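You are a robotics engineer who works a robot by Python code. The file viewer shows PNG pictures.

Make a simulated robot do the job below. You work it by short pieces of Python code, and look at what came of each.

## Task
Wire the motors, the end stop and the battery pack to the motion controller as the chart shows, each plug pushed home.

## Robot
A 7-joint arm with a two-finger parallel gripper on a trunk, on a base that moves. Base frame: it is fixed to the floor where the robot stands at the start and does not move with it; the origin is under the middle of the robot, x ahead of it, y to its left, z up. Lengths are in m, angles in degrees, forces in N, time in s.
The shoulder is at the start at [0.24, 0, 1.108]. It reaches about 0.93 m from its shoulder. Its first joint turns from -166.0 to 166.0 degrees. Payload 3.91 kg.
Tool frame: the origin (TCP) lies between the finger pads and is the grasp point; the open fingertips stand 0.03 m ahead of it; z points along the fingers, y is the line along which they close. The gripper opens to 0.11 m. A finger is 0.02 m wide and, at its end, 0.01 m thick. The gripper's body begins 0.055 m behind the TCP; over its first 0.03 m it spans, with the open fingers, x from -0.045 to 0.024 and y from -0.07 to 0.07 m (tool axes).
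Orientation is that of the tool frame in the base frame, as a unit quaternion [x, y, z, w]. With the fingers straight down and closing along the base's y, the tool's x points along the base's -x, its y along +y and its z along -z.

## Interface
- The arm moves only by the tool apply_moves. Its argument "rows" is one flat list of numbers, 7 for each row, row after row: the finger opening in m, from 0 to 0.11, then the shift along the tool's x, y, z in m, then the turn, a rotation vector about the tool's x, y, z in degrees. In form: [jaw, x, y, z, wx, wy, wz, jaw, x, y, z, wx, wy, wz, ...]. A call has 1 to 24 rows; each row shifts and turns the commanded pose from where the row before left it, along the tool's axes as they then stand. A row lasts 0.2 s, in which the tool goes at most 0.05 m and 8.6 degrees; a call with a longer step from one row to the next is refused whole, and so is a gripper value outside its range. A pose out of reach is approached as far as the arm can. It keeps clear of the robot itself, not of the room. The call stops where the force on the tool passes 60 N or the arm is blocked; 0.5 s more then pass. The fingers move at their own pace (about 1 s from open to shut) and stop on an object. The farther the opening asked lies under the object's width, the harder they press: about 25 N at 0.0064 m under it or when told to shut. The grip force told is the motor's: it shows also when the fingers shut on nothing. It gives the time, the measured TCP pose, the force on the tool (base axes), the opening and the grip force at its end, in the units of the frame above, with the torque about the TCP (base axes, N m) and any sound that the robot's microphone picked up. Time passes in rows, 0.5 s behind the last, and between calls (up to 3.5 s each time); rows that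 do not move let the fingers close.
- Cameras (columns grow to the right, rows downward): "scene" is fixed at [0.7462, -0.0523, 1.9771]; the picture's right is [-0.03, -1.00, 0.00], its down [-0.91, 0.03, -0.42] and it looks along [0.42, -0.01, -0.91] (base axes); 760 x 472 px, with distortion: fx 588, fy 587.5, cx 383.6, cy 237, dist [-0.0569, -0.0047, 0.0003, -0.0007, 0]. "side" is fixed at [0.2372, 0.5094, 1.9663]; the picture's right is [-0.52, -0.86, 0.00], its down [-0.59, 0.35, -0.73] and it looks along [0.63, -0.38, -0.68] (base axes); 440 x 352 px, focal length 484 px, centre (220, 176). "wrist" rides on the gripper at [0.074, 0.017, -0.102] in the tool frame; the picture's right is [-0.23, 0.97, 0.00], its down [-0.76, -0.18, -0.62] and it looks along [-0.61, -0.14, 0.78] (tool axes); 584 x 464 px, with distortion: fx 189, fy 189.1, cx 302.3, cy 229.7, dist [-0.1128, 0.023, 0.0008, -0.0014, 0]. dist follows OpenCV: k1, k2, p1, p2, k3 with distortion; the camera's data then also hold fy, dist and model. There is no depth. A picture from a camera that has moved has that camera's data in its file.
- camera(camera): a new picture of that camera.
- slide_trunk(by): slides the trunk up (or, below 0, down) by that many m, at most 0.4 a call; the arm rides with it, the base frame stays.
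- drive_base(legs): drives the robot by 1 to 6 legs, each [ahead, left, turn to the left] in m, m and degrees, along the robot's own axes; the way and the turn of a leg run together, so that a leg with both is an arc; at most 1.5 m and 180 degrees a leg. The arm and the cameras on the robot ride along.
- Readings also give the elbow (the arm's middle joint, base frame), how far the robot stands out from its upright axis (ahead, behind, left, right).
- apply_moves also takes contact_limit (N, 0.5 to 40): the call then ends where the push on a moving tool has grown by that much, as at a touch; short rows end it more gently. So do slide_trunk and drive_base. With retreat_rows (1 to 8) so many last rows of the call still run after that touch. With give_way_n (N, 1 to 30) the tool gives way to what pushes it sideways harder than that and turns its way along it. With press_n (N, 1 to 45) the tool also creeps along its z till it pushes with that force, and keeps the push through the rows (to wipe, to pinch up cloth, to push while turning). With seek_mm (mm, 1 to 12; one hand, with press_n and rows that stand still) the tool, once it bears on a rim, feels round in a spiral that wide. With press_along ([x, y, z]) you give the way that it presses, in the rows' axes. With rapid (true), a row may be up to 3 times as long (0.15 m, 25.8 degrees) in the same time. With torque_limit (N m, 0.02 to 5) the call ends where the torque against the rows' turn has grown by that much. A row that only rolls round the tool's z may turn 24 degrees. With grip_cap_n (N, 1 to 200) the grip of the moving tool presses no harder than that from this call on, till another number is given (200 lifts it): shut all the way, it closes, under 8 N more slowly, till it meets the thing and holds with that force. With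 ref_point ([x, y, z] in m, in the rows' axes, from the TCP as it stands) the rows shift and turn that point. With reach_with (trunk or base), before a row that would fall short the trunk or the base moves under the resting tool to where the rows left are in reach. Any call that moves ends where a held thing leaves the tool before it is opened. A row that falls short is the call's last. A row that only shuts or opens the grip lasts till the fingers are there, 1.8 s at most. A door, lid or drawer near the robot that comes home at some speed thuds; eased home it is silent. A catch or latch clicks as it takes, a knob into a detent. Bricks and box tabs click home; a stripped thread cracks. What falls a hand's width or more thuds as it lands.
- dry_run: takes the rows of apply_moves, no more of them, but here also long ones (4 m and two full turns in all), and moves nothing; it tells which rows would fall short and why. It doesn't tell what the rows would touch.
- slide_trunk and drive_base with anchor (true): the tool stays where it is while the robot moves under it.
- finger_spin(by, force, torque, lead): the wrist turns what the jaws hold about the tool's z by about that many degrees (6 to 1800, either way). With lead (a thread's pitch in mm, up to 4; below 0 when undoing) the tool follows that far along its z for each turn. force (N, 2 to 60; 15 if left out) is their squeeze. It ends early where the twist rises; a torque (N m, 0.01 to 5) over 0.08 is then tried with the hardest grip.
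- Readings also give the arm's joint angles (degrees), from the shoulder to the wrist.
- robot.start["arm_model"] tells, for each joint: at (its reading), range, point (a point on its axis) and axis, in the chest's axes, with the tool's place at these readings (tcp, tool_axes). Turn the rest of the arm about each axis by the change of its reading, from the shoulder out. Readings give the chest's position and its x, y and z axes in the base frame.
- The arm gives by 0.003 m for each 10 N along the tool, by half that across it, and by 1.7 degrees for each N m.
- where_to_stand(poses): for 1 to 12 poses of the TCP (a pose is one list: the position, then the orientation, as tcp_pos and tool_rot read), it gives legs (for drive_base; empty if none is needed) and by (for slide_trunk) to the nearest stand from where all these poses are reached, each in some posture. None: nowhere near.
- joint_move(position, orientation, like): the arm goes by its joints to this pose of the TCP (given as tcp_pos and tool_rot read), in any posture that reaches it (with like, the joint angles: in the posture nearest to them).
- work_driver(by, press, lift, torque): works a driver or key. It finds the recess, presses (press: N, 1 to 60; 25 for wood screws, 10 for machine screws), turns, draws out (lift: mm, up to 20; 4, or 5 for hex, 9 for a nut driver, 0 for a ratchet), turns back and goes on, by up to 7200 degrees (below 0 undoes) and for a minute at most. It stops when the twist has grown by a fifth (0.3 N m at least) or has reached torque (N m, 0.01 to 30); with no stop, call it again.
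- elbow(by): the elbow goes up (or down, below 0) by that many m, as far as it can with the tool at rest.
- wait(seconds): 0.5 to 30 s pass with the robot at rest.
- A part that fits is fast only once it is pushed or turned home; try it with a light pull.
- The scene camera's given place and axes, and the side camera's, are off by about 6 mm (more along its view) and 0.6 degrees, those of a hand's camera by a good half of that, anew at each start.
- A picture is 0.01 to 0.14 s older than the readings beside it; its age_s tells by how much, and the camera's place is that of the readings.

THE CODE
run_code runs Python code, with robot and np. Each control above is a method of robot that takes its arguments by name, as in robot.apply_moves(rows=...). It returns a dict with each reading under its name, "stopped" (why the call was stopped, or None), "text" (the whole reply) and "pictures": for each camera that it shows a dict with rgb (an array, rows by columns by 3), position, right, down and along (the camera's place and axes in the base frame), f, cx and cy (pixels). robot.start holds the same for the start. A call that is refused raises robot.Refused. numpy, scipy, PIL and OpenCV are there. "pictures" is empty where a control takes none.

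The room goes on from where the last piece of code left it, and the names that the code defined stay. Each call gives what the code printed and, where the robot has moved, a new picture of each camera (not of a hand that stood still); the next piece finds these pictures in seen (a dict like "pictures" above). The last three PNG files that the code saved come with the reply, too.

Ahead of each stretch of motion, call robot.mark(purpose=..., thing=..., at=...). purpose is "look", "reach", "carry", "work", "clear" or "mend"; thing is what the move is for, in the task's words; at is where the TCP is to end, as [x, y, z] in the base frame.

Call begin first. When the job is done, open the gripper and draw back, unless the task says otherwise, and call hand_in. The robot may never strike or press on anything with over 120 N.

Request:
begin()

```text
The code runs in /workdir/runs/start0.
time_s: 0.0
tcp_pos: [0.5601, 0.2675, 1.0875]
tool_rot: [0.0, 1.0, 0.0, -0.001]
force: [0.2, 0.3, 0.1]
ft_torque: [-0.02, 0.01, -0.01]
opening: 0.1101
finger_force: 0.1
joint angles: [-96.2, 96.6, 65.7, 113.1, -106.4, -109.3, -21.2]
elbow: [0.2317, 0.3571, 1.1653]
trunk travel left (down, up): [-0.623, 0.06]
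robot x, y, heading: [-0.0018, 0.0003, -0.1]
stands out: [0.606, 0.34, 0.424, 0.34]
chest position: [0.1399, -0.0001, 1.107]
chest axes: [[1.0, 0.0, 0.0], [0.0, 1.0, 0.0], [0.0, 0.0, 1.0]]
at 0 s; pictures: scene, wrist, side
```

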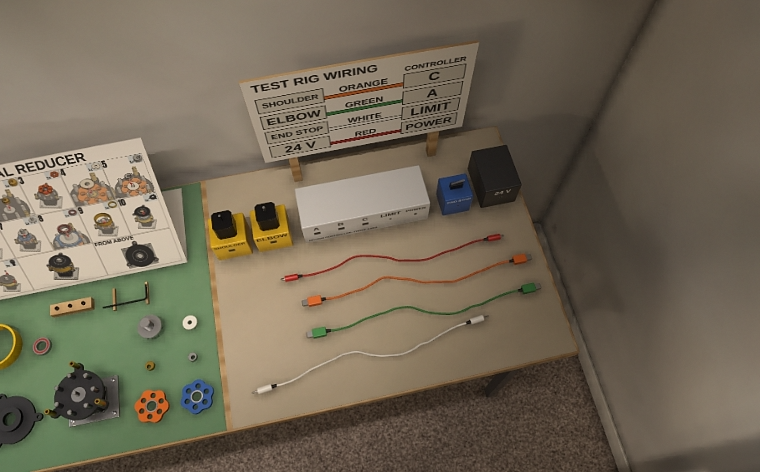

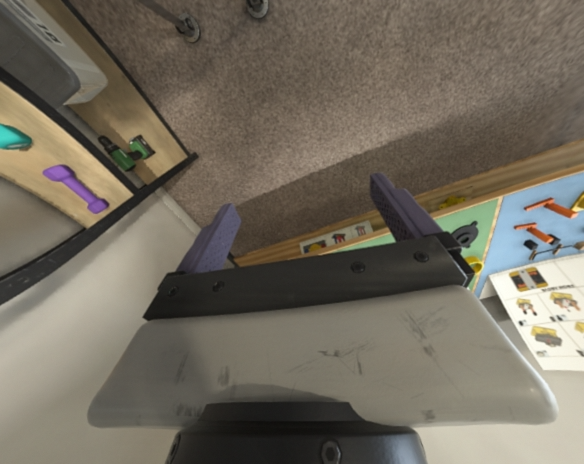

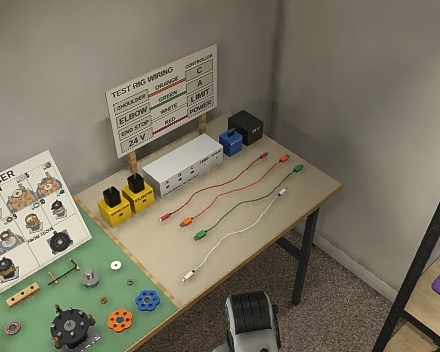

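```python
from PIL import Image
import cv2, json
S=robot.start
print(S.keys())
print(S['text'])
for k,p in S['pictures'].items():
    print(k,{a:(b if a!='rgb' else b.shape) for a,b in p.items()})
print(S['arm_model'])
def crop(p,box,s,name):
    im=Image.fromarray(p['rgb'] if isinstance(p,dict) else p).crop(box)
    im=im.resize((int(im.width*s),int(im.height*s)),Image.BICUBIC); im.save(name)
P0=S['pictures']
crop(P0['scene'],(190,130,560,410),4,'a.png')
crop(P0['side'],(80,90,330,300),5,'b.png')
crop(P0['scene'],(230,30,490,180),4,'c.png')
```

```text
dict_keys(['stopped', 'text', 'time_s', 'tcp_pos', 'tool_rot', 'force', 'ft_torque', 'opening', 'finger_force', 'joint angles', 'elbow', 'trunk travel left (down, up)', 'robot x, y, heading', 'stands out', 'chest position', 'chest axes', 'pictures', 'arm_model'])
time_s: 0.0
tcp_pos: [0.5601, 0.2675, 1.0875]
tool_rot: [0.0, 1.0, 0.0, -0.001]
force: [0.2, 0.3, 0.1]
ft_torque: [-0.02, 0.01, -0.01]
opening: 0.1101
finger_force: 0.1
joint angles: [-96.2, 96.6, 65.7, 113.1, -106.4, -109.3, -21.2]
elbow: [0.2317, 0.3571, 1.1653]
trunk travel left (down, up): [-0.623, 0.06]
robot x, y, heading: [-0.0018, 0.0003, -0.1]
stands out: [0.606, 0.34, 0.424, 0.34]
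chest position: [0.1399, -0.0001, 1.107]
chest axes: [[1.0, 0.0, 0.0], [0.0, 1.0, 0.0], [0.0, 0.0, 1.0]]
scene {'position': array([ 0.7462, -0.0523,  1.9771]), 'right': array([-0.0308, -0.9995,  0.    ]), 'down': array([-0.9062,  0.0279, -0.4219]), 'along': array([ 0.4217, -0.013 , -0.9066]), 'f': 588.0, 'cx': 383.6, 'cy': 237.0, 'fy': 587.5, 'dist': array([-0.0569, -0.0047,  0.0003, -0.0007,  0.    ]), 'model': 'radial', 'age_s': 0.04, 'rgb': (472, 760, 3)}
wrist {'position': array([0.4854, 0.2845, 1.1893]), 'right': array([ 2.262e-01,  9.741e-01, -1.000e-04]), 'down': array([ 0.7617, -0.1768,  0.6233]), 'along': array([ 0.607 , -0.1411, -0.782 ]), 'f': 189.0, 'cx': 302.3, 'cy': 229.7, 'fy': 189.1, 'dist': array([-0.1128,  0.023 ,  0.0008, -0.0014,  0.    ]), 'model': 'radial', 'age_s': 0.042, 'rgb': (464, 584, 3)}
side {'position': array([0.2372, 0.5094, 1.9663]), 'right': array([-0.5161, -0.8565,  0.    ]), 'down': array([-0.5852,  0.3526, -0.7302]), 'along': array([ 0.6255, -0.3769, -0.6832]), 'f': 483.6, 'cx': 220.0, 'cy': 176.0, 'age_s': 0.037, 'rgb': (352, 440, 3)}
{'at': [-96.21, 96.59, 65.72, 113.14, -106.38, -109.29, -21.19], 'range': [[-164.0, 164.0], [-66.0, 124.0], [-147.0, 147.0], [2.0, 147.0], [-164.0, 164.0], [-115.0, 115.0], [-172.0, 172.0]], 'point': [[0.1, 0.0, 0.1], [0.1, 0.0, 0.0], [0.0884, 0.1067, 0.0124], [0.0935, 0.3573, 0.0557], [0.204, 0.3509, 0.1032], [0.4195, 0.2675, 0.1841], [0.4195, 0.2675, 0.1141]], 'axis': [[0.0, 0.0, -1.0], [0.9941, 0.1082, 0.0], [-0.1075, 0.9876, 0.1148], [0.3974, 0.1485, -0.9055], [0.8803, -0.3405, 0.3305], [-0.3608, -0.9326, 0.0002], [0.0001, -0.0002, -1.0]], 'slides': [False, False, False, False, False, False, False], 'tcp': [0.4195, 0.2675, -0.0209], 'tool_axes': [[-1.0, -0.0007, -0.0001], [-0.0007, 1.0, -0.0002], [0.0001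, -0.0002, -1.0]]}
at 0 s; pictures: a.png, b.png, c.png
```

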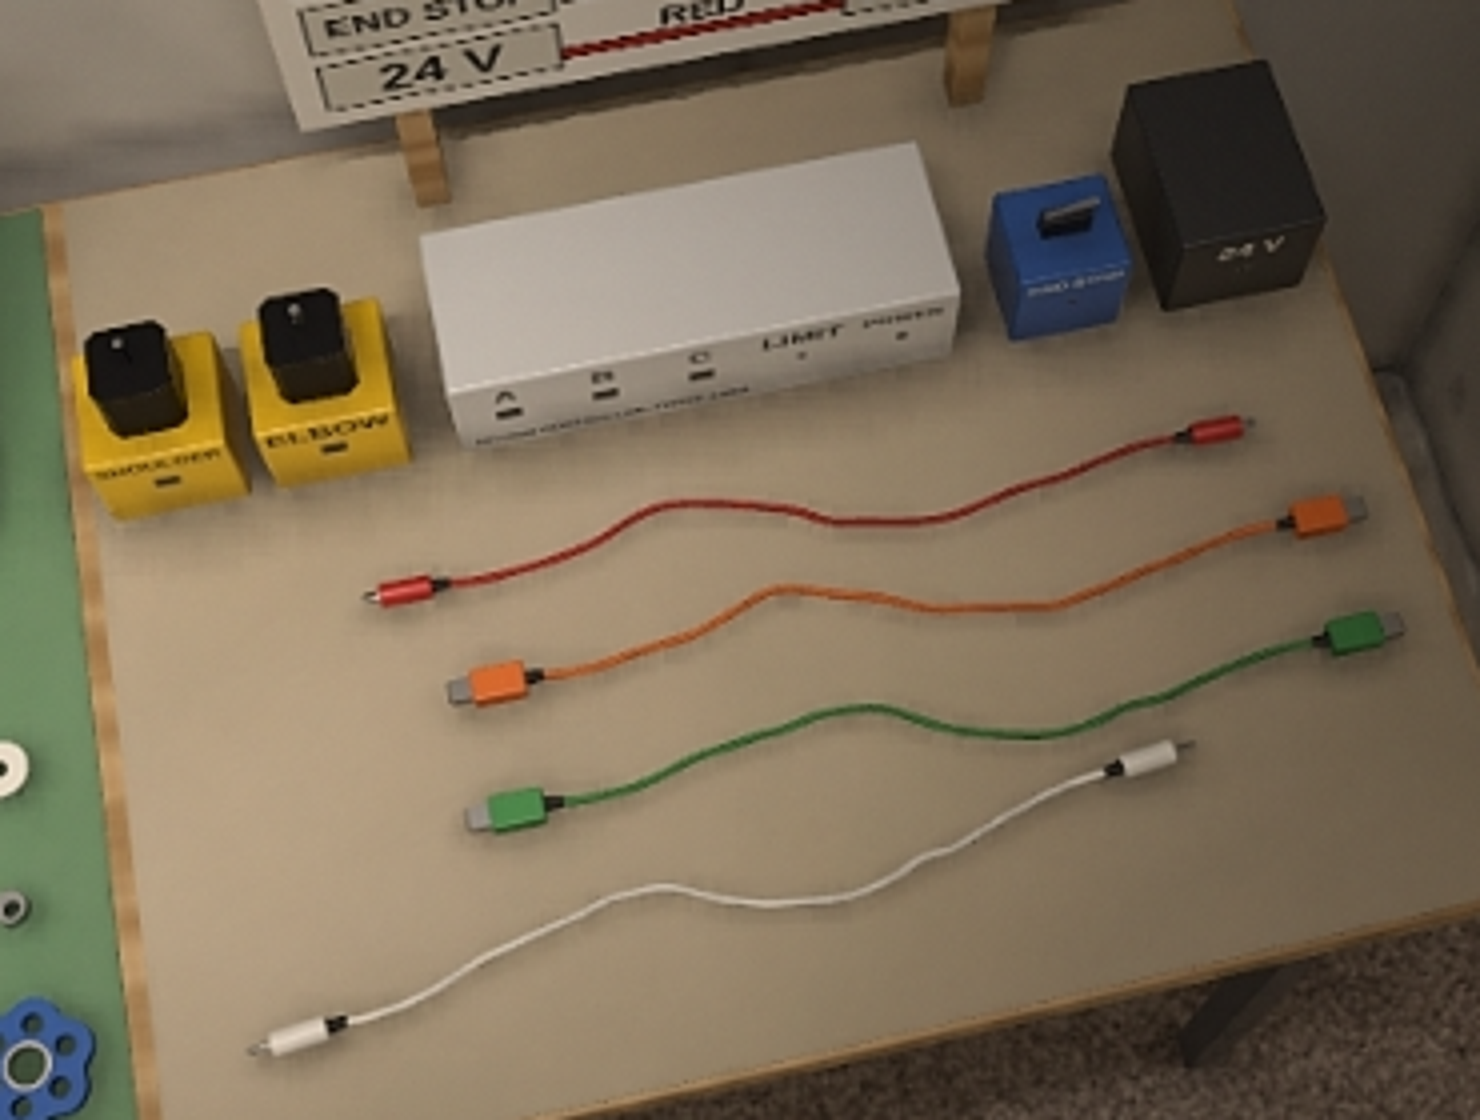

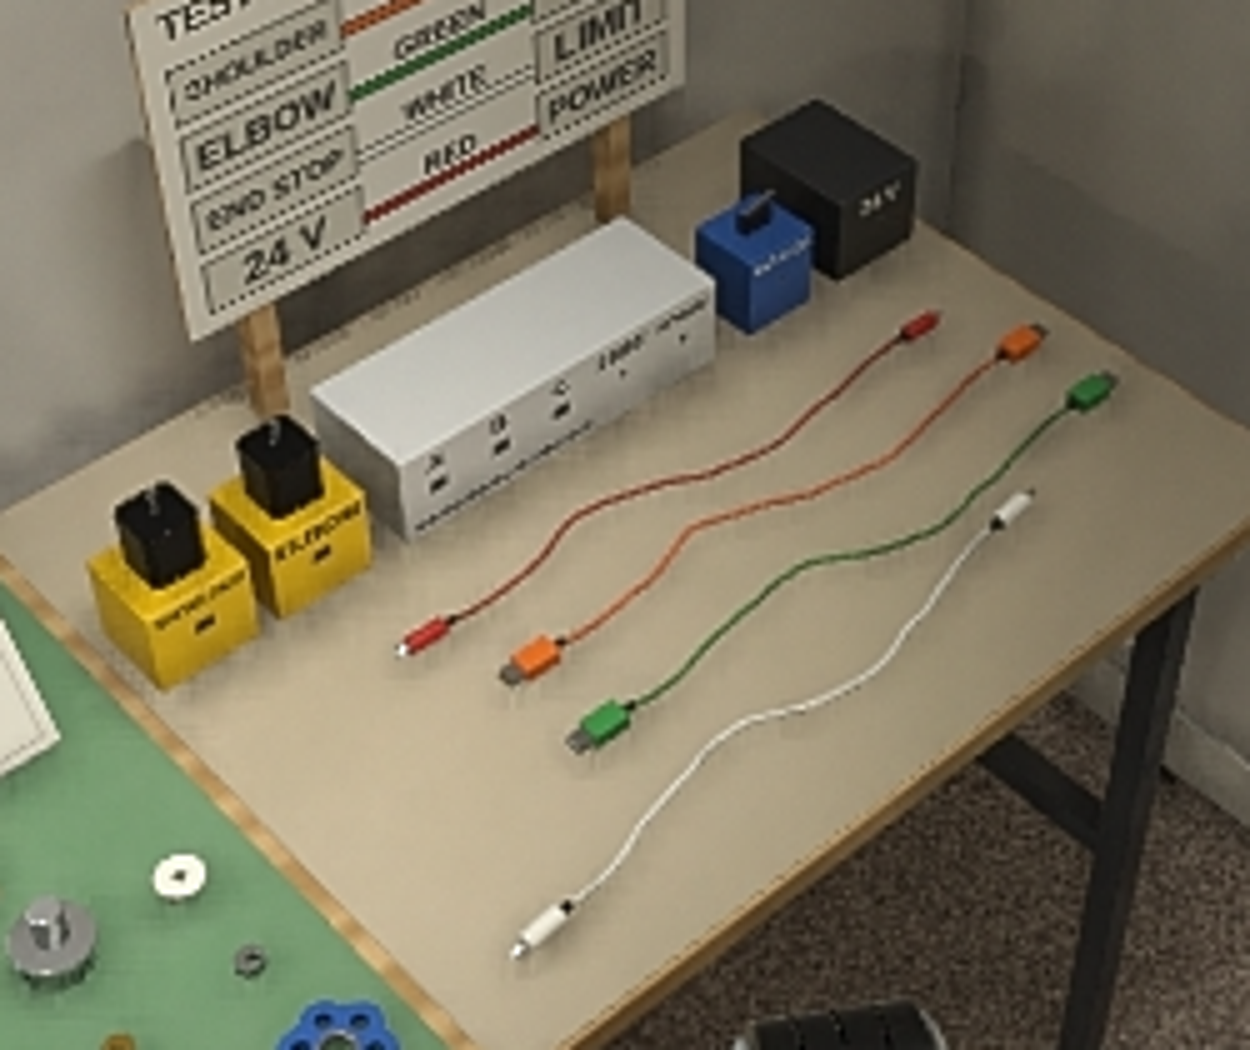

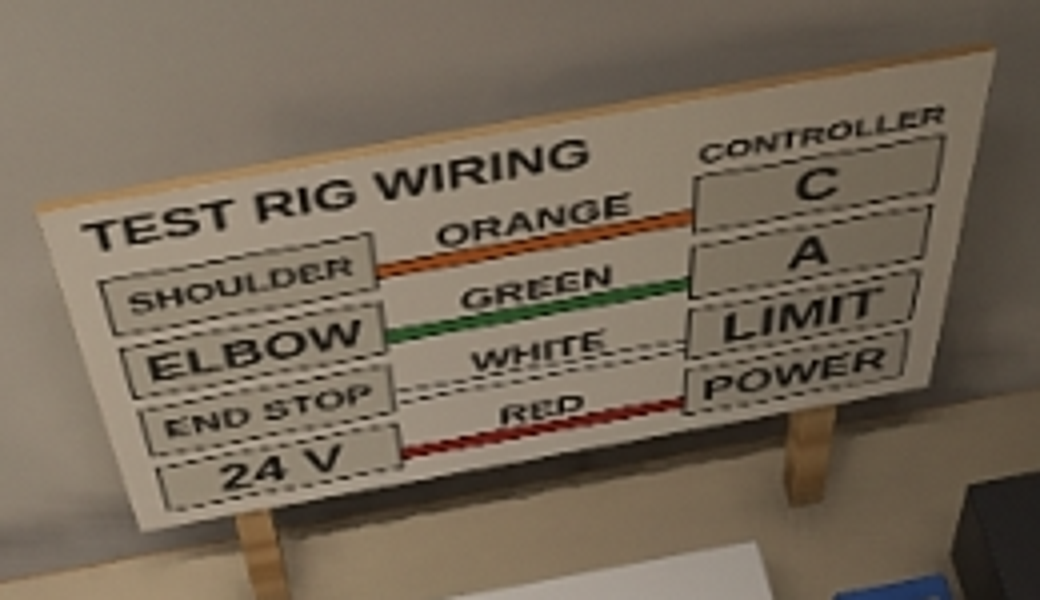

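```python
from scipy.spatial.transform import Rotation as Rot
def snap(cam,n=1):
    ims=[]
    for i in range(n):
        p=robot.camera(camera=cam)['pictures'][cam]; ims.append(p['rgb'].astype(float))
    q=dict(p); q['rgb']=np.clip(np.mean(ims,0)+.5,0,255).astype(np.uint8); q['std']=np.std(ims,0).mean()
    return q
sc=snap('scene',8); sd=snap('side',8)
print(sc['std'],sd['std'])
print(robot.camera(camera='scene')['text'])
def grid(p,box,s,name,step=10,gain=1,pts=None):
    rgb=p['rgb'] if isinstance(p,dict) else p
    x0,y0,x1,y1=box
    im=np.clip(rgb[y0:y1,x0:x1].astype(float)*gain,0,255).astype(np.uint8)
    im=cv2.resize(im,None,fx=s,fy=s,interpolation=cv2.INTER_CUBIC)
    for x in range((x0+step-1)//step*step,x1,step):
        X=int((x-x0+.5)*s); cv2.line(im,(X,0),(X,8),(0,255,255),1); cv2.putText(im,str(x),(X-12,20),0,.38,(0,255,255),1)
    for y in range((y0+step-1)//step*step,y1,step):
        Y=int((y-y0+.5)*s); cv2.line(im,(0,Y),(8,Y),(0,255,255),1); cv2.putText(im,str(y),(10,Y+4),0,.38,(0,255,255),1)
    if pts is not None:
        for u,v in pts:
            cv2.drawMarker(im,(int(round((u-x0+.5)*s-.5)),int(round((v-y0+.5)*s-.5))),(255,0,255),cv2.MARKER_CROSS,7,1)
    if name: Image.fromarray(im).save(name)
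    return im
grid(sc,(200,185,380,290),8,'a.png')
grid(sc,(370,135,550,240),8,'b.png',gain=1.4)
grid(sd,(90,100,270,235),8,'c.png',gain=1.2)
```

```text
0.690274263665405 0.7019452753085743
taken
at 0 s; pictures: a.png, b.png, c.png
```

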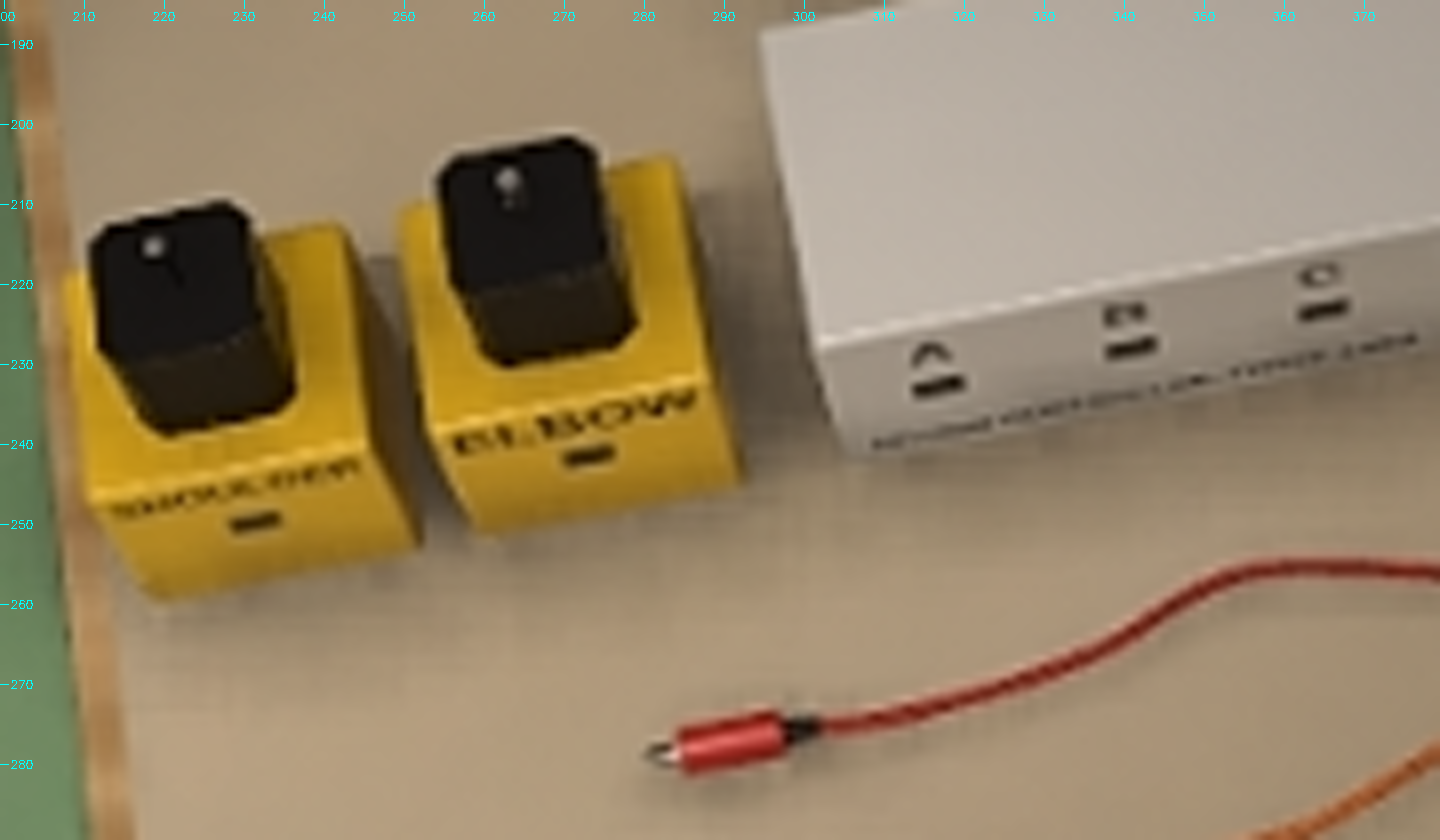

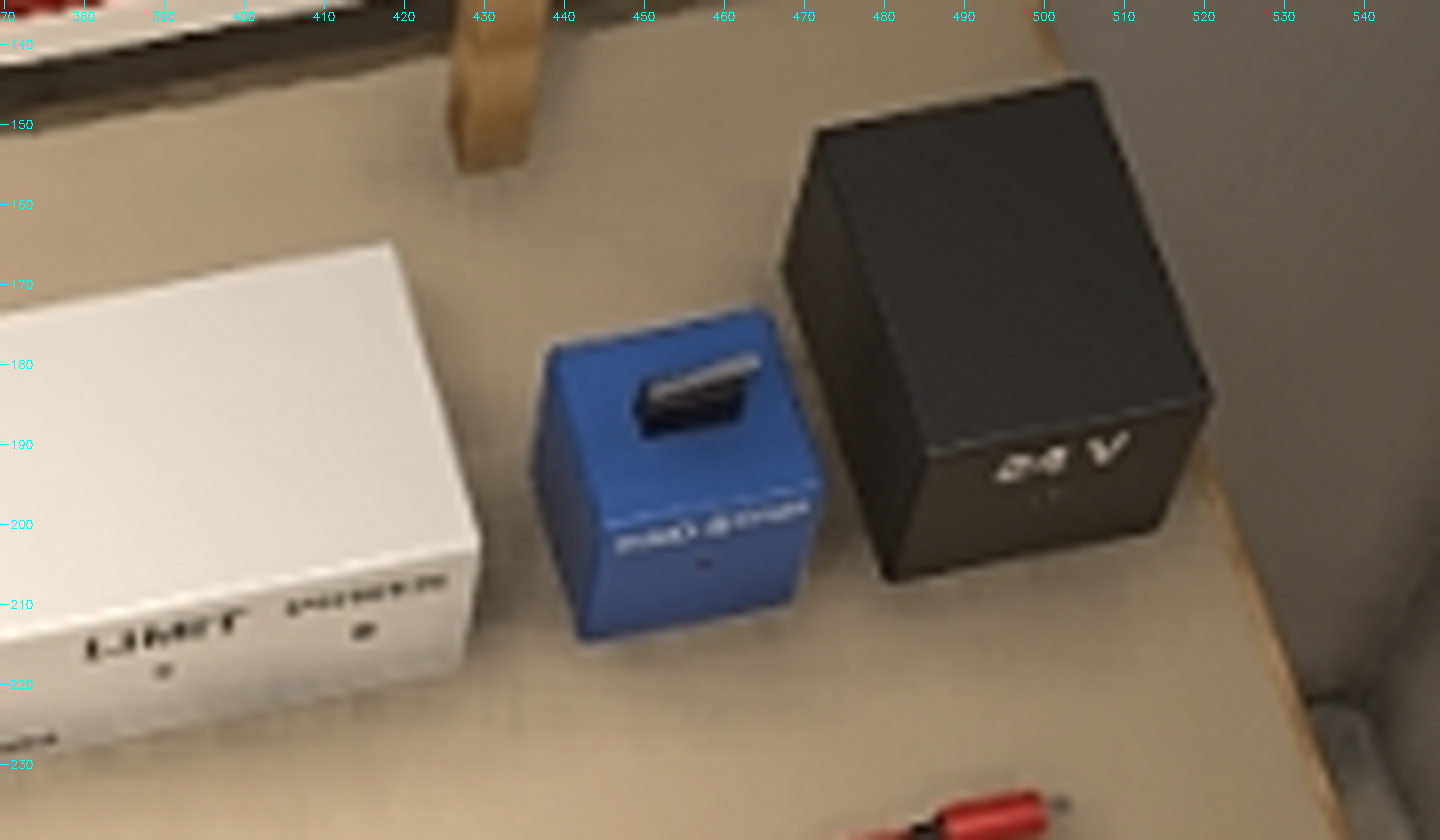

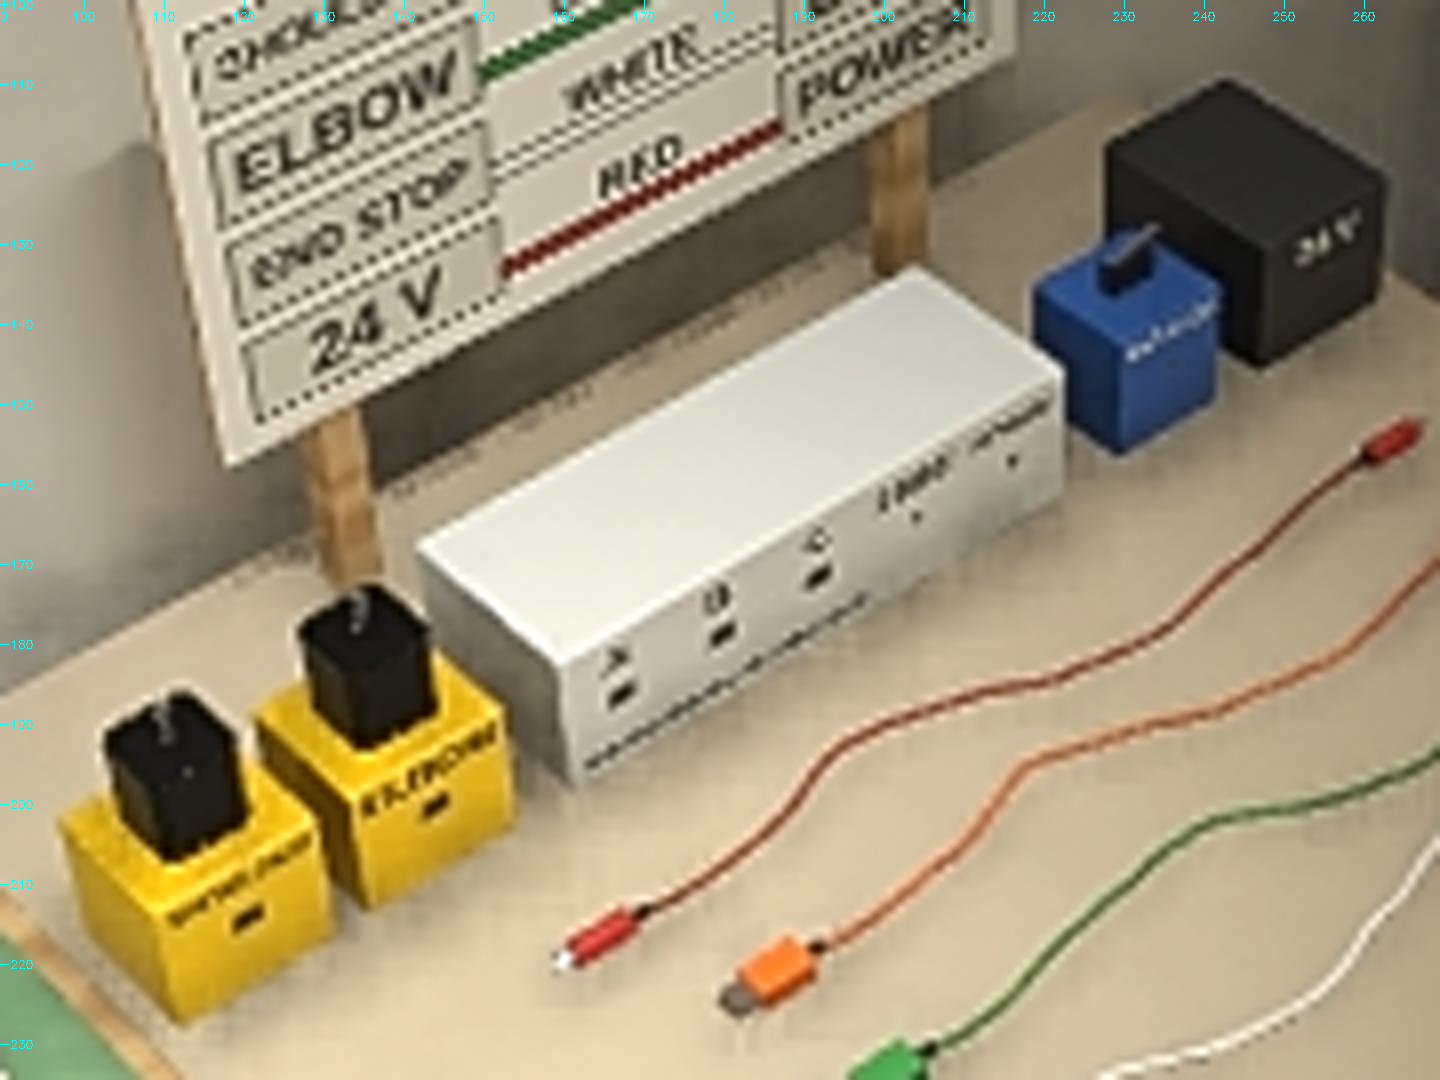

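```python
def Kof(p): return np.array([[p['f'],0,p['cx']],[0,p.get('fy',p['f']),p['cy']],[0,0,1.]])
def Dof(p): return np.array(p['dist'],float) if 'dist' in p and p['dist'] is not None else np.zeros(5)
def Rof(p):
    M=np.array([p['right'],p['down'],p['along']],float).T
    U,_,V=np.linalg.svd(M); return U@V
def ray(p,uv):
    n=cv2.undistortPointsIter(np.array([[uv]],float),Kof(p),Dof(p),None,None,(3,100,1e-9))[0,0]
    d=Rof(p)@np.array([n[0],n[1],1]); return np.array(p['position'],float),d/np.linalg.norm(d)
def proj(p,X):
    X=np.atleast_2d(X); c=(X-p['position'])@Rof(p)
    return cv2.projectPoints(c.reshape(-1,1,3),np.zeros(3),np.zeros(3),Kof(p),Dof(p))[0].reshape(-1,2)
def tri(obs):
    A=np.zeros((3,3));b=np.zeros(3);rs=[ray(p,uv) for p,uv in obs]
    for o,d in rs:
        M=np.eye(3)-np.outer(d,d);A+=M;b+=M@o
    X=np.linalg.solve(A,b)
    return X,[np.linalg.norm(np.cross(X-o,d)) for o,d in rs]
def onz(p,uv,z):
    o,d=ray(p,uv); return o+d*(z-o[2])/d[2]
def px(x0,y0,s): return lambda X,Y:(x0+(X+.5)/s-.5,y0+(Y+.5)/s-.5)
a=px(200,185,8);b=px(370,135,8);c=px(90,100,8)
F={'sh':(a(256,521),c(248,916)),'el':(a(589,456),c(435,805)),'A':(a(938,386),c(622,694)),'B':(a(1131,348),c(722,635)),'C':(a(1323,309),c(818,577)),
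'LIM':(b(164,670),c(916,517)),'POW':(b(363,630),c(1012,460)),
'cTFL':(a(816,346),c(560,662)),'cTBL':(a(761,35),c(417,546)),'cTFR':(b(480,541),c(1065,372)),'cTBR':(b(390,243),c(915,266)),'cBFL':(a(846,462),c(575,788)),
'shTFL':(a(88,495),c(160,897)),'shTFR':(a(368,441),c(318,808)),'shBFL':(a(155,603),c(182,1025)),'shBFR':(a(422,546),c(333,932)),
'elTFL':(a(432,429),c(355,790)),'elTFR':(a(708,375),c(505,707)),'elBFL':(a(478,538),c(368,912)),'elBFR':(a(746,484),c(514,824)),
'esTFL':(b(603,525),c(1120,345)),'esBFL':(b(582,643),c(1120,455)),'esBFR':(b(792,603),c(1215,400)),
'baTFL':(b(928,452),c(1262,247)),'baTFR':(b(1213,394),c(1388,180)),'baBFL':(b(888,582),c(1260,368)),'baTBL':(b(817,130),c(1105,147)),'baTBR':(b(1095,78),c(1228,78)),
'redL':(a(731,742),c(602,935))}
T={}
for k,(u,v) in F.items():
    X,e=tri([(sc,u),(sd,v)]);T[k]=X;print(k,X.round(4),np.round(e,4))
grid(sc,(240,260,360,400),8,'a.png')
grid(sc,(450,220,560,340),8,'b.png',gain=1.2)
grid(sd,(150,140,320,290),7,'c.png',gain=1.1)
```

```text
sh [1.2469 0.2504 0.8691] [0.0054 0.0054]
el [1.2624 0.1648 0.8706] [0.0057 0.0057]
A [1.279  0.0744 0.8722] [0.0058 0.0058]
B [1.288  0.0241 0.8732] [0.0058 0.0058]
C [ 1.2974 -0.0262  0.8743] [0.006 0.006]
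LIM [ 1.3064 -0.0788  0.8765] [0.0064 0.0064]
POW [ 1.3157 -0.1316  0.878 ] [0.0064 0.0064]
cTFL [1.2741 0.1014 0.9075] [0.0056 0.0056]
cTBL [1.3684 0.1197 0.9037] [0.0066 0.0066]
cTFR [ 1.3237 -0.1616  0.9091] [0.0052 0.0052]
cTBR [ 1.4147 -0.1419  0.912 ] [0.0074 0.0074]
cBFL [1.2732 0.102  0.8379] [0.0052 0.0052]
shTFL [1.2388 0.2834 0.9059] [0.0052 0.0052]
shTFR [1.2525 0.2143 0.9042] [0.0054 0.0054]
shBFL [1.2403 0.2854 0.8331] [0.0057 0.0057]
shBFR [1.2555 0.2159 0.8319] [0.0061 0.0061]
elTFL [1.2555 0.1982 0.9031] [0.005 0.005]
elTFR [1.2692 0.129  0.9013] [0.0048 0.0048]
elBFL [1.2563 0.2005 0.8342] [0.006 0.006]
elBFR [1.2705 0.1299 0.8335] [0.0063 0.0063]
esTFL [ 1.3295 -0.1937  0.9062] [0.0058 0.0058]
esBFL [ 1.3263 -0.1931  0.846 ] [0.0062 0.0062]
esBFR [ 1.3379 -0.2512  0.8442] [0.0066 0.0066]
baTFL [ 1.3439 -0.2775  0.9162] [0.0069 0.0069]
baTFR [ 1.3601 -0.3555  0.9131] [0.006 0.006]
baBFL [ 1.3404 -0.2768  0.8502] [0.0066 0.0066]
baTBL [ 1.4458 -0.259   0.9131] [0.0069 0.0069]
baTBR [ 1.4594 -0.3353  0.9153] [0.0074 0.0074]
redL [1.1927 0.1293 0.8411] [0.0052 0.0052]
at 0 s; pictures: a.png, b.png, c.png
```

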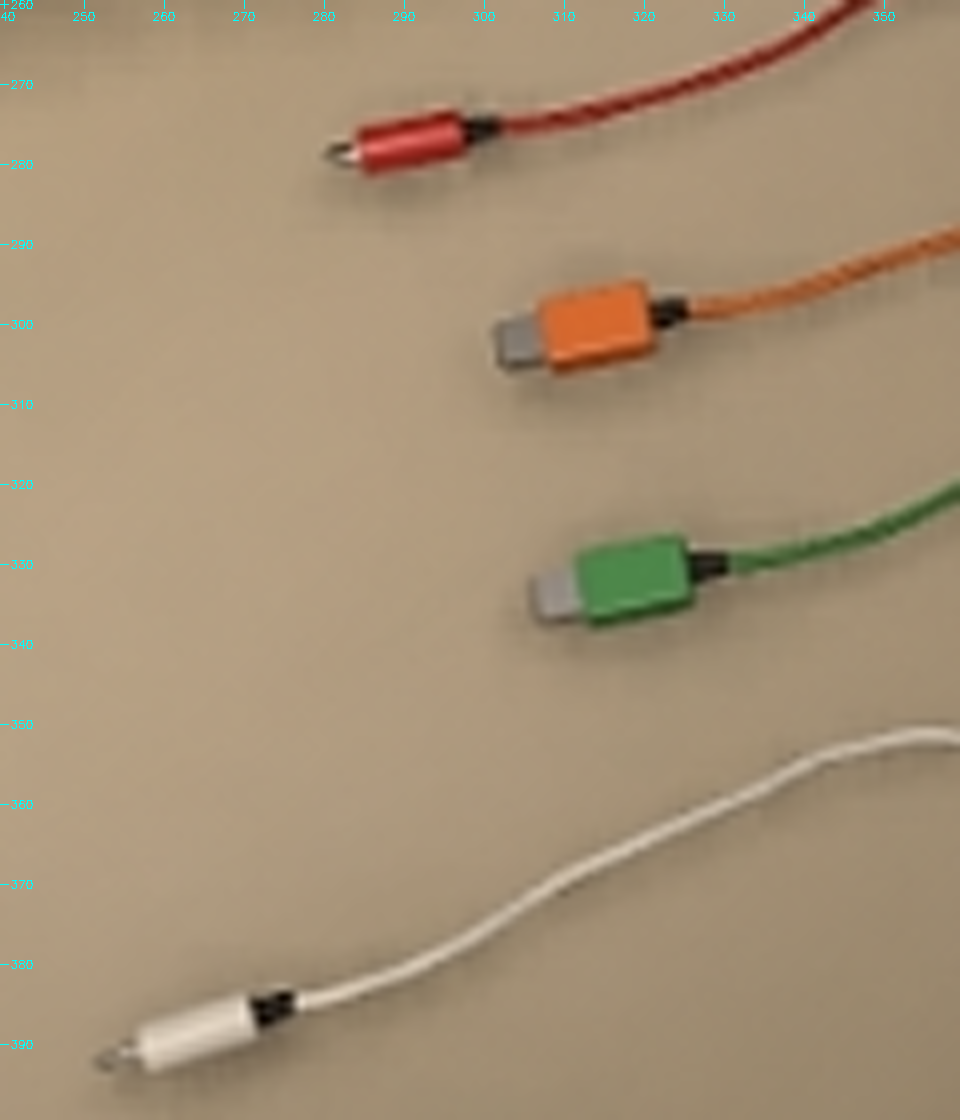

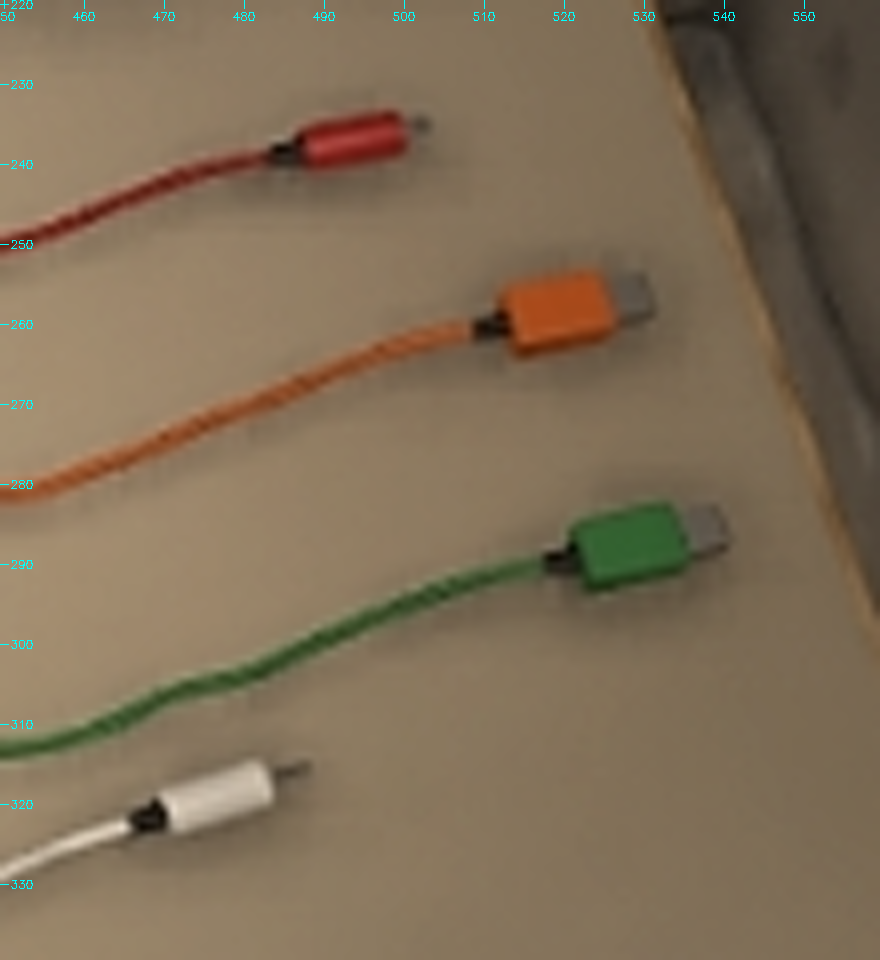

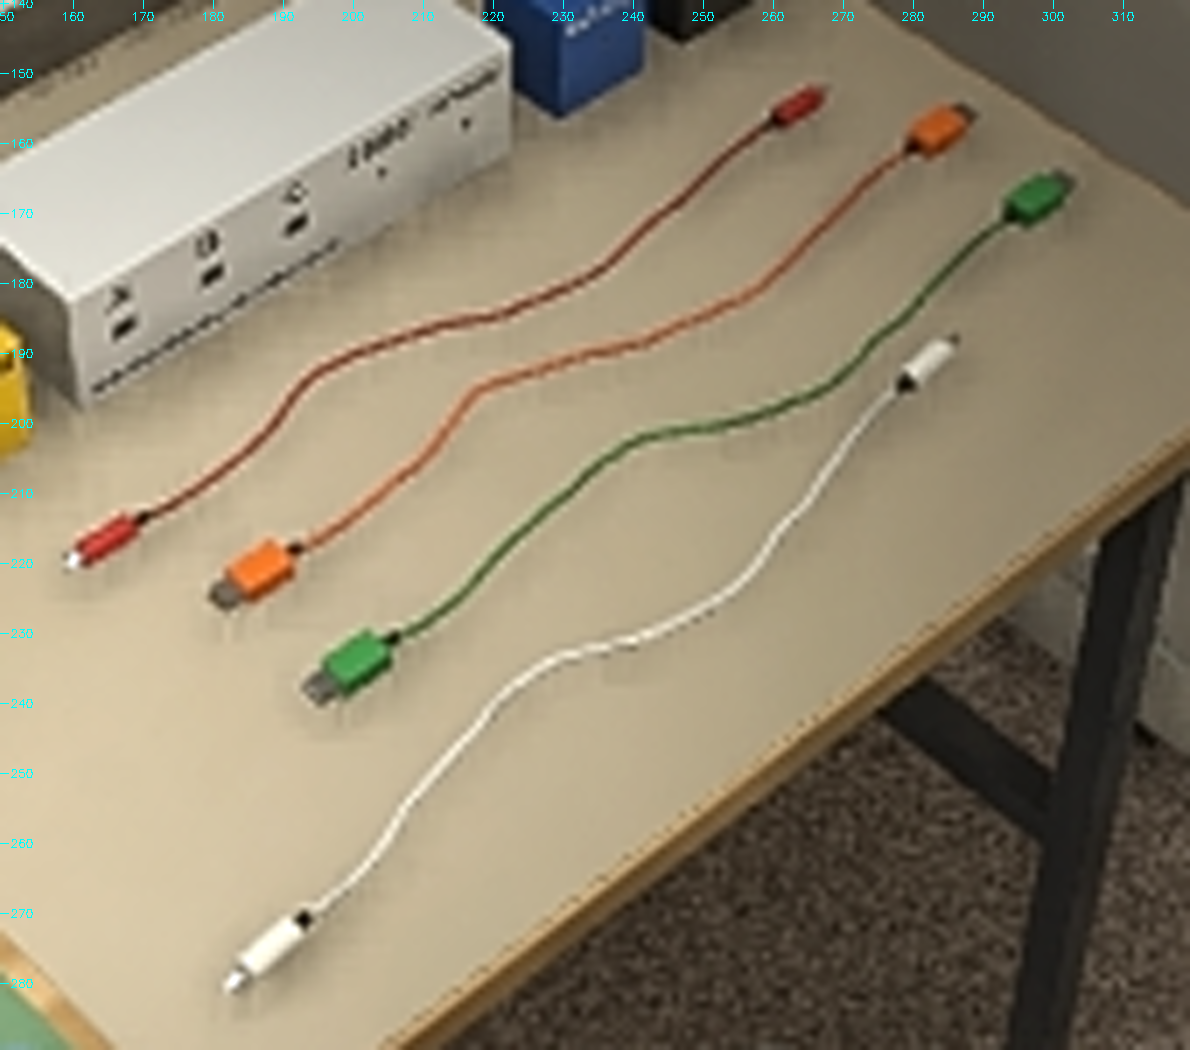

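```python
a2=px(240,260,8);b2=px(450,220,8);c2=px(150,140,7)
F.update({'orL':(a2(597,326),c2(260,569)),'grL':(a2(635,580),c2(357,661)),'whL':(a2(198,1033),c2(270,948)),
'redR':(b2(352,140),c2(798,106)),'orR':(b2(558,312),c2(938,130)),'grR':(b2(629,546),c2(1035,198)),'whR':(b2(217,797),c2(929,362)),
'shShaft':(a(154,246),c(163,702)),'elShaft':(a(509,178),c(358,595))})
for k in list(F)[-9:]:
    u,v=F[k];X,e=tri([(sc,u),(sd,v)]);T[k]=X;print(k,X.round(4),np.round(e,4))
for uv in [(578,352),(228,430),(497,127),(203,181)]: print('table',onz(sc,uv,.838).round(3))
print('shelf foot wrist',onz(P0['wrist'],(196,156),0).round(3), 'side', onz(sd,(377,351),0).round(3))
print('wall foot',onz(sc,(618,470),0).round(3),onz(sc,(545,228),0).round(3))
print('table leg',onz(sc,(490,394),0).round(3),onz(sd,(296,304),0).round(3))
print('stool?',onz(P0['wrist'],(189,29),0).round(3),onz(P0['wrist'],(257,5),0).round(3))
print('motor top',tri([(sc,a(455,288)),(sd,c(352,668))]))
crop(sd,(0,0,440,352),3,'a.png');crop(P0['wrist'],(0,0,584,464),2,'b.png')
```

```text
orL [1.1405 0.0799 0.8425] [0.0049 0.0049]
grL [1.0735 0.069  0.8418] [0.0044 0.0044]
whL [0.9643 0.1717 0.84  ] [0.0033 0.0033]
redR [ 1.2667 -0.2972  0.8524] [0.0058 0.0058]
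orR [ 1.2146 -0.3454  0.8539] [0.0053 0.0053]
grR [ 1.1492 -0.3554  0.8544] [0.005 0.005]
whR [ 1.0873 -0.2451  0.8508] [0.0043 0.0043]
shShaft [1.2812 0.257  0.9582] [0.005 0.005]
elShaft [1.2976 0.1711 0.9581] [0.0053 0.0053]
table [ 1.014 -0.445  0.838]
table [0.887 0.234 0.838]
table [ 1.553 -0.344  0.838]
table [1.428 0.333 0.838]
shelf foot wrist [ 0.668 -0.455 -0.   ] side [ 0.748 -0.585  0.   ]
wall foot [ 0.825 -0.802  0.   ] [ 1.684 -0.687  0.   ]
table leg [ 1.08  -0.416  0.   ] [ 1.111 -0.429  0.   ]
stool? [ 0.114 -0.173  0.   ] [0.121 0.165 0.   ]
motor top (array([1.27392517, 0.18537545, 0.94598664]), [np.float64(0.005443864139551735), np.float64(0.005443864139551896)])
at 0 s; pictures: a.png, b.png
```

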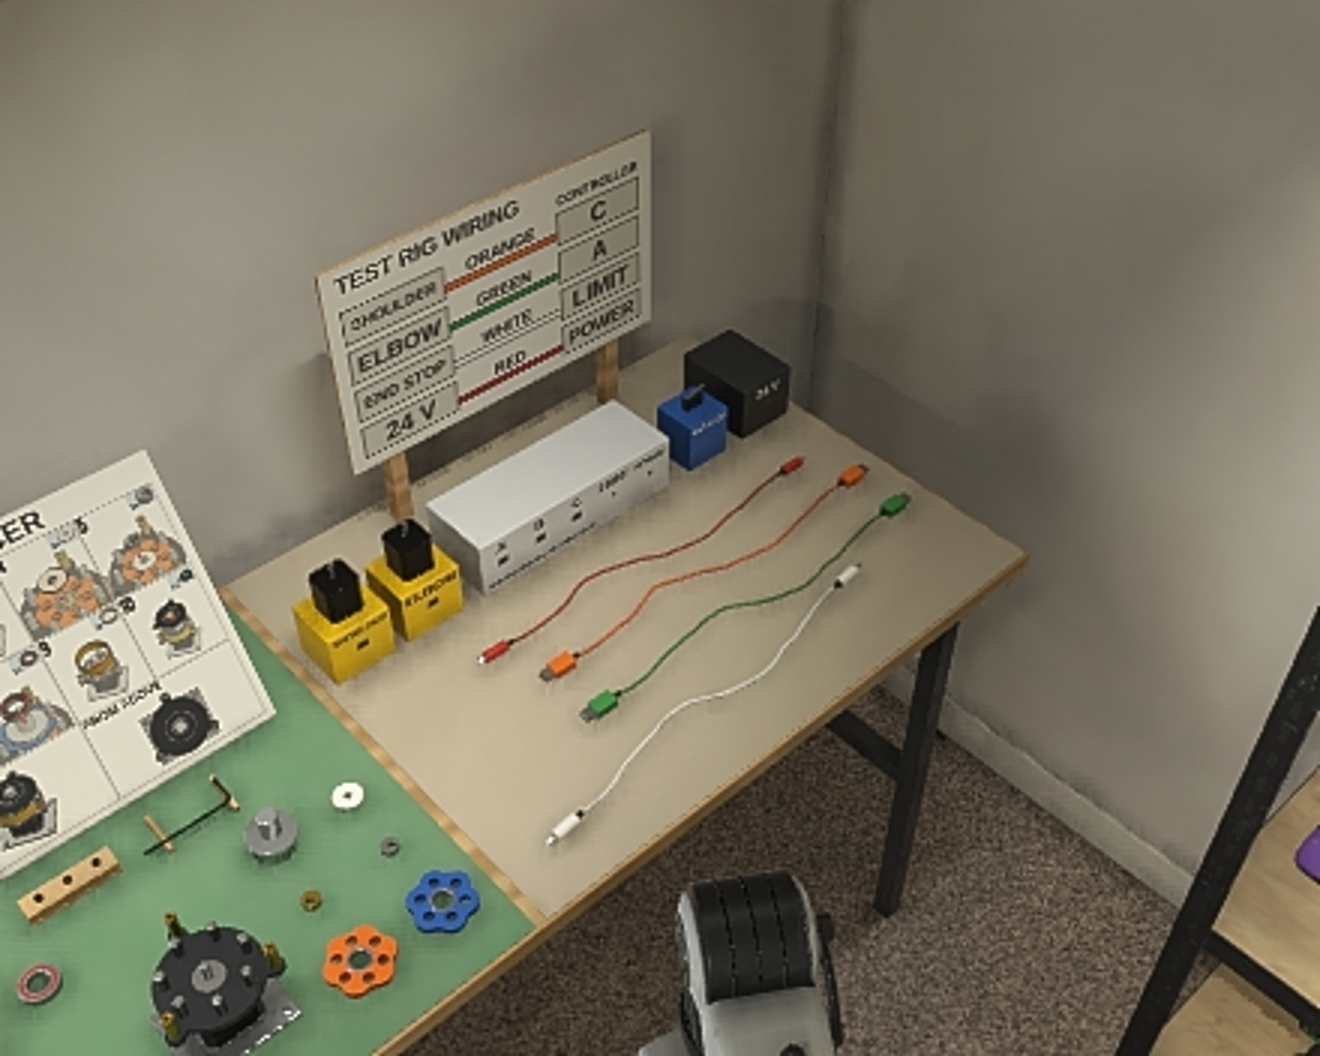

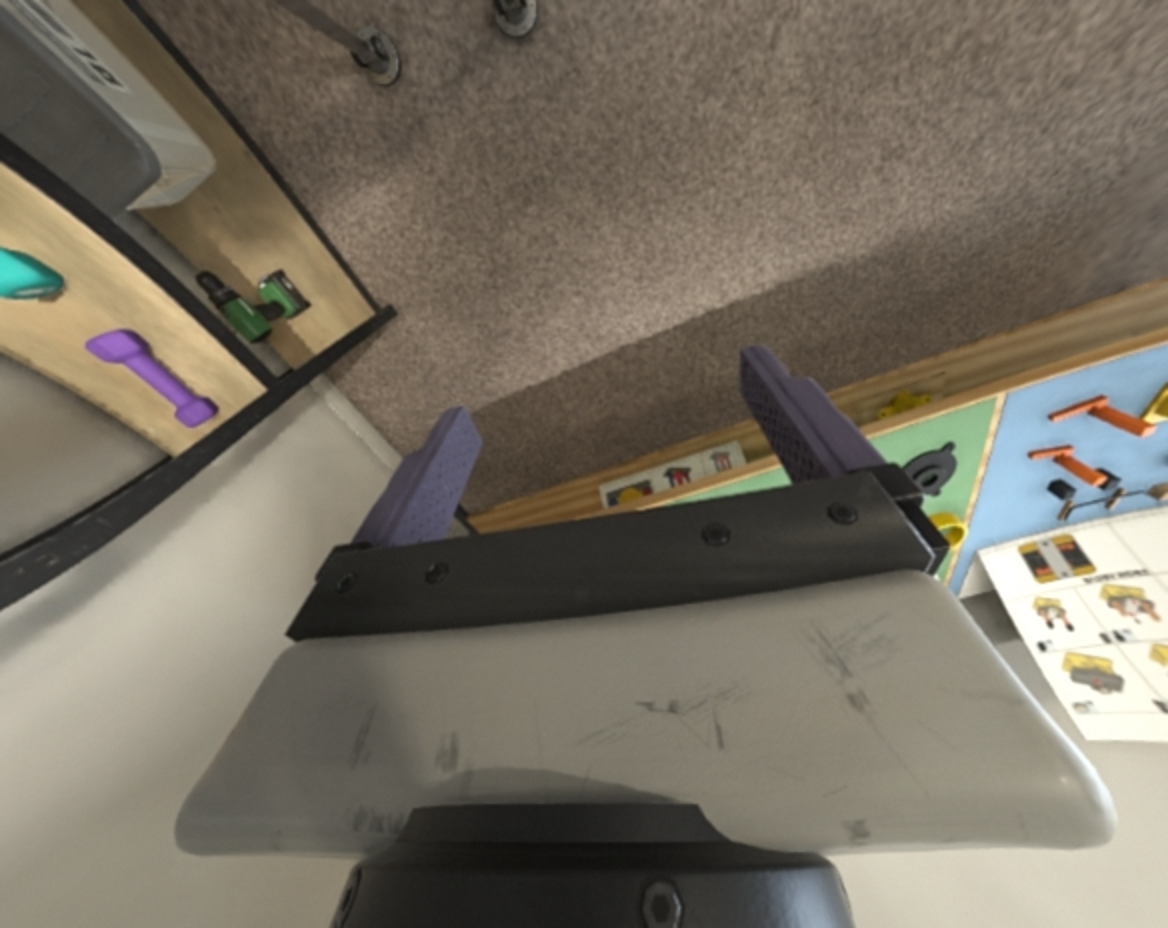

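```python
from scipy.optimize import least_squares
w0=snap('wrist',6)
def pose(r): return np.array(r['tcp_pos'],float),Rot.from_quat(r['tool_rot']).as_matrix()
p0,R0=pose(S)
print(S['tcp_pos'],S['tool_rot'])
print('cam in tool',R0.T@(w0['position']-p0),R0.T@Rof(w0))
pts=[p0+R0@np.array([x,y,z]) for x in(-.01,.01) for y in(-.055,.055,-.065,.065) for z in(.03,0)]
grid(w0,(170,160,460,290),5,'a.png',pts=proj(w0,pts),gain=1.4)
YAW=10.5
def axes(yaw):
    y=np.radians(yaw);return np.array([np.cos(y),np.sin(y),0]),np.array([-np.sin(y),np.cos(y),0])
nn,ll=axes(YAW); up=np.array([0,0,1.])
def Rtool(yaw,tilt=0):
    # plug points along yaw (tool -x); tilt>0: fingers point forward, hand leans back
    return (Rot.from_euler('z',yaw,degrees=True)*Rot.from_euler('y',180-tilt,degrees=True)).as_matrix()
print(Rtool(0,15).round(2))
for k in T: print(k,round(T[k]@ll,3),round(1.271-T[k]@nn,3))
def P7(p,R): return list(map(float,p))+list(map(float,Rot.from_matrix(R).as_quat()))
poses=[P7(T[k]+[0,0,.025],Rtool(100,15)) for k in('redL','whL')]+[P7(T[k]+[0,0,.02],Rtool(-80,15)) for k in('redR','orR','grR','whR')]+[P7(X-nn*.023+[0,0,.025],Rtool(10.5,15)) for X in(T['sh'],T['C'],np.array([1.35,-.315,.875]))]
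print(robot.where_to_stand(poses=poses)['text'])
```

```text
[0.5601, 0.2675, 1.0875] [0.0, 1.0, 0.0, -0.001]
cam in tool [ 0.07490345  0.017      -0.1016504 ] [[-2.26209915e-01 -7.60507334e-01 -6.08652339e-01]
 [ 9.74078523e-01 -1.76819709e-01 -1.41087989e-01]
 [-3.23279531e-04 -6.24790673e-01  7.80792232e-01]]
[[-0.97  0.    0.26]
 [ 0.    1.    0.  ]
 [-0.26  0.   -0.97]]
sh 0.019 -0.001
el -0.068 -0.0
A -0.16 -0.0
B -0.211 0.0
C -0.262 0.0
LIM -0.316 0.001
POW -0.369 0.001
cTFL -0.132 -0.0
cTBL -0.132 -0.096
cTFR -0.4 -0.001
cTBR -0.397 -0.094
cBFL -0.132 0.001
shTFL 0.053 0.001
shTFR -0.018 0.0
shBFL 0.055 -0.001
shBFR -0.017 -0.003
elTFL -0.034 0.0
elTFR -0.104 -0.0
elBFL -0.032 -0.001
elBFR -0.104 -0.002
esTFL -0.433 -0.001
esBFL -0.432 0.002
esBFR -0.491 0.001
baTFL -0.518 0.0
baTFR -0.597 -0.002
baBFL -0.516 0.003
baTBL -0.518 -0.103
baTBR -0.596 -0.103
redL -0.09 0.075
orL -0.129 0.135
grL -0.128 0.203
whL -0.007 0.292
redR -0.523 0.08
orR -0.561 0.14
grR -0.559 0.206
whR -0.439 0.247
shShaft 0.019 -0.036
elShaft -0.068 -0.036
legs: [[0.525, -0.075, 0.0]]
by: 0.0
at 0 s; pictures: scene, wrist, side, a.png
```

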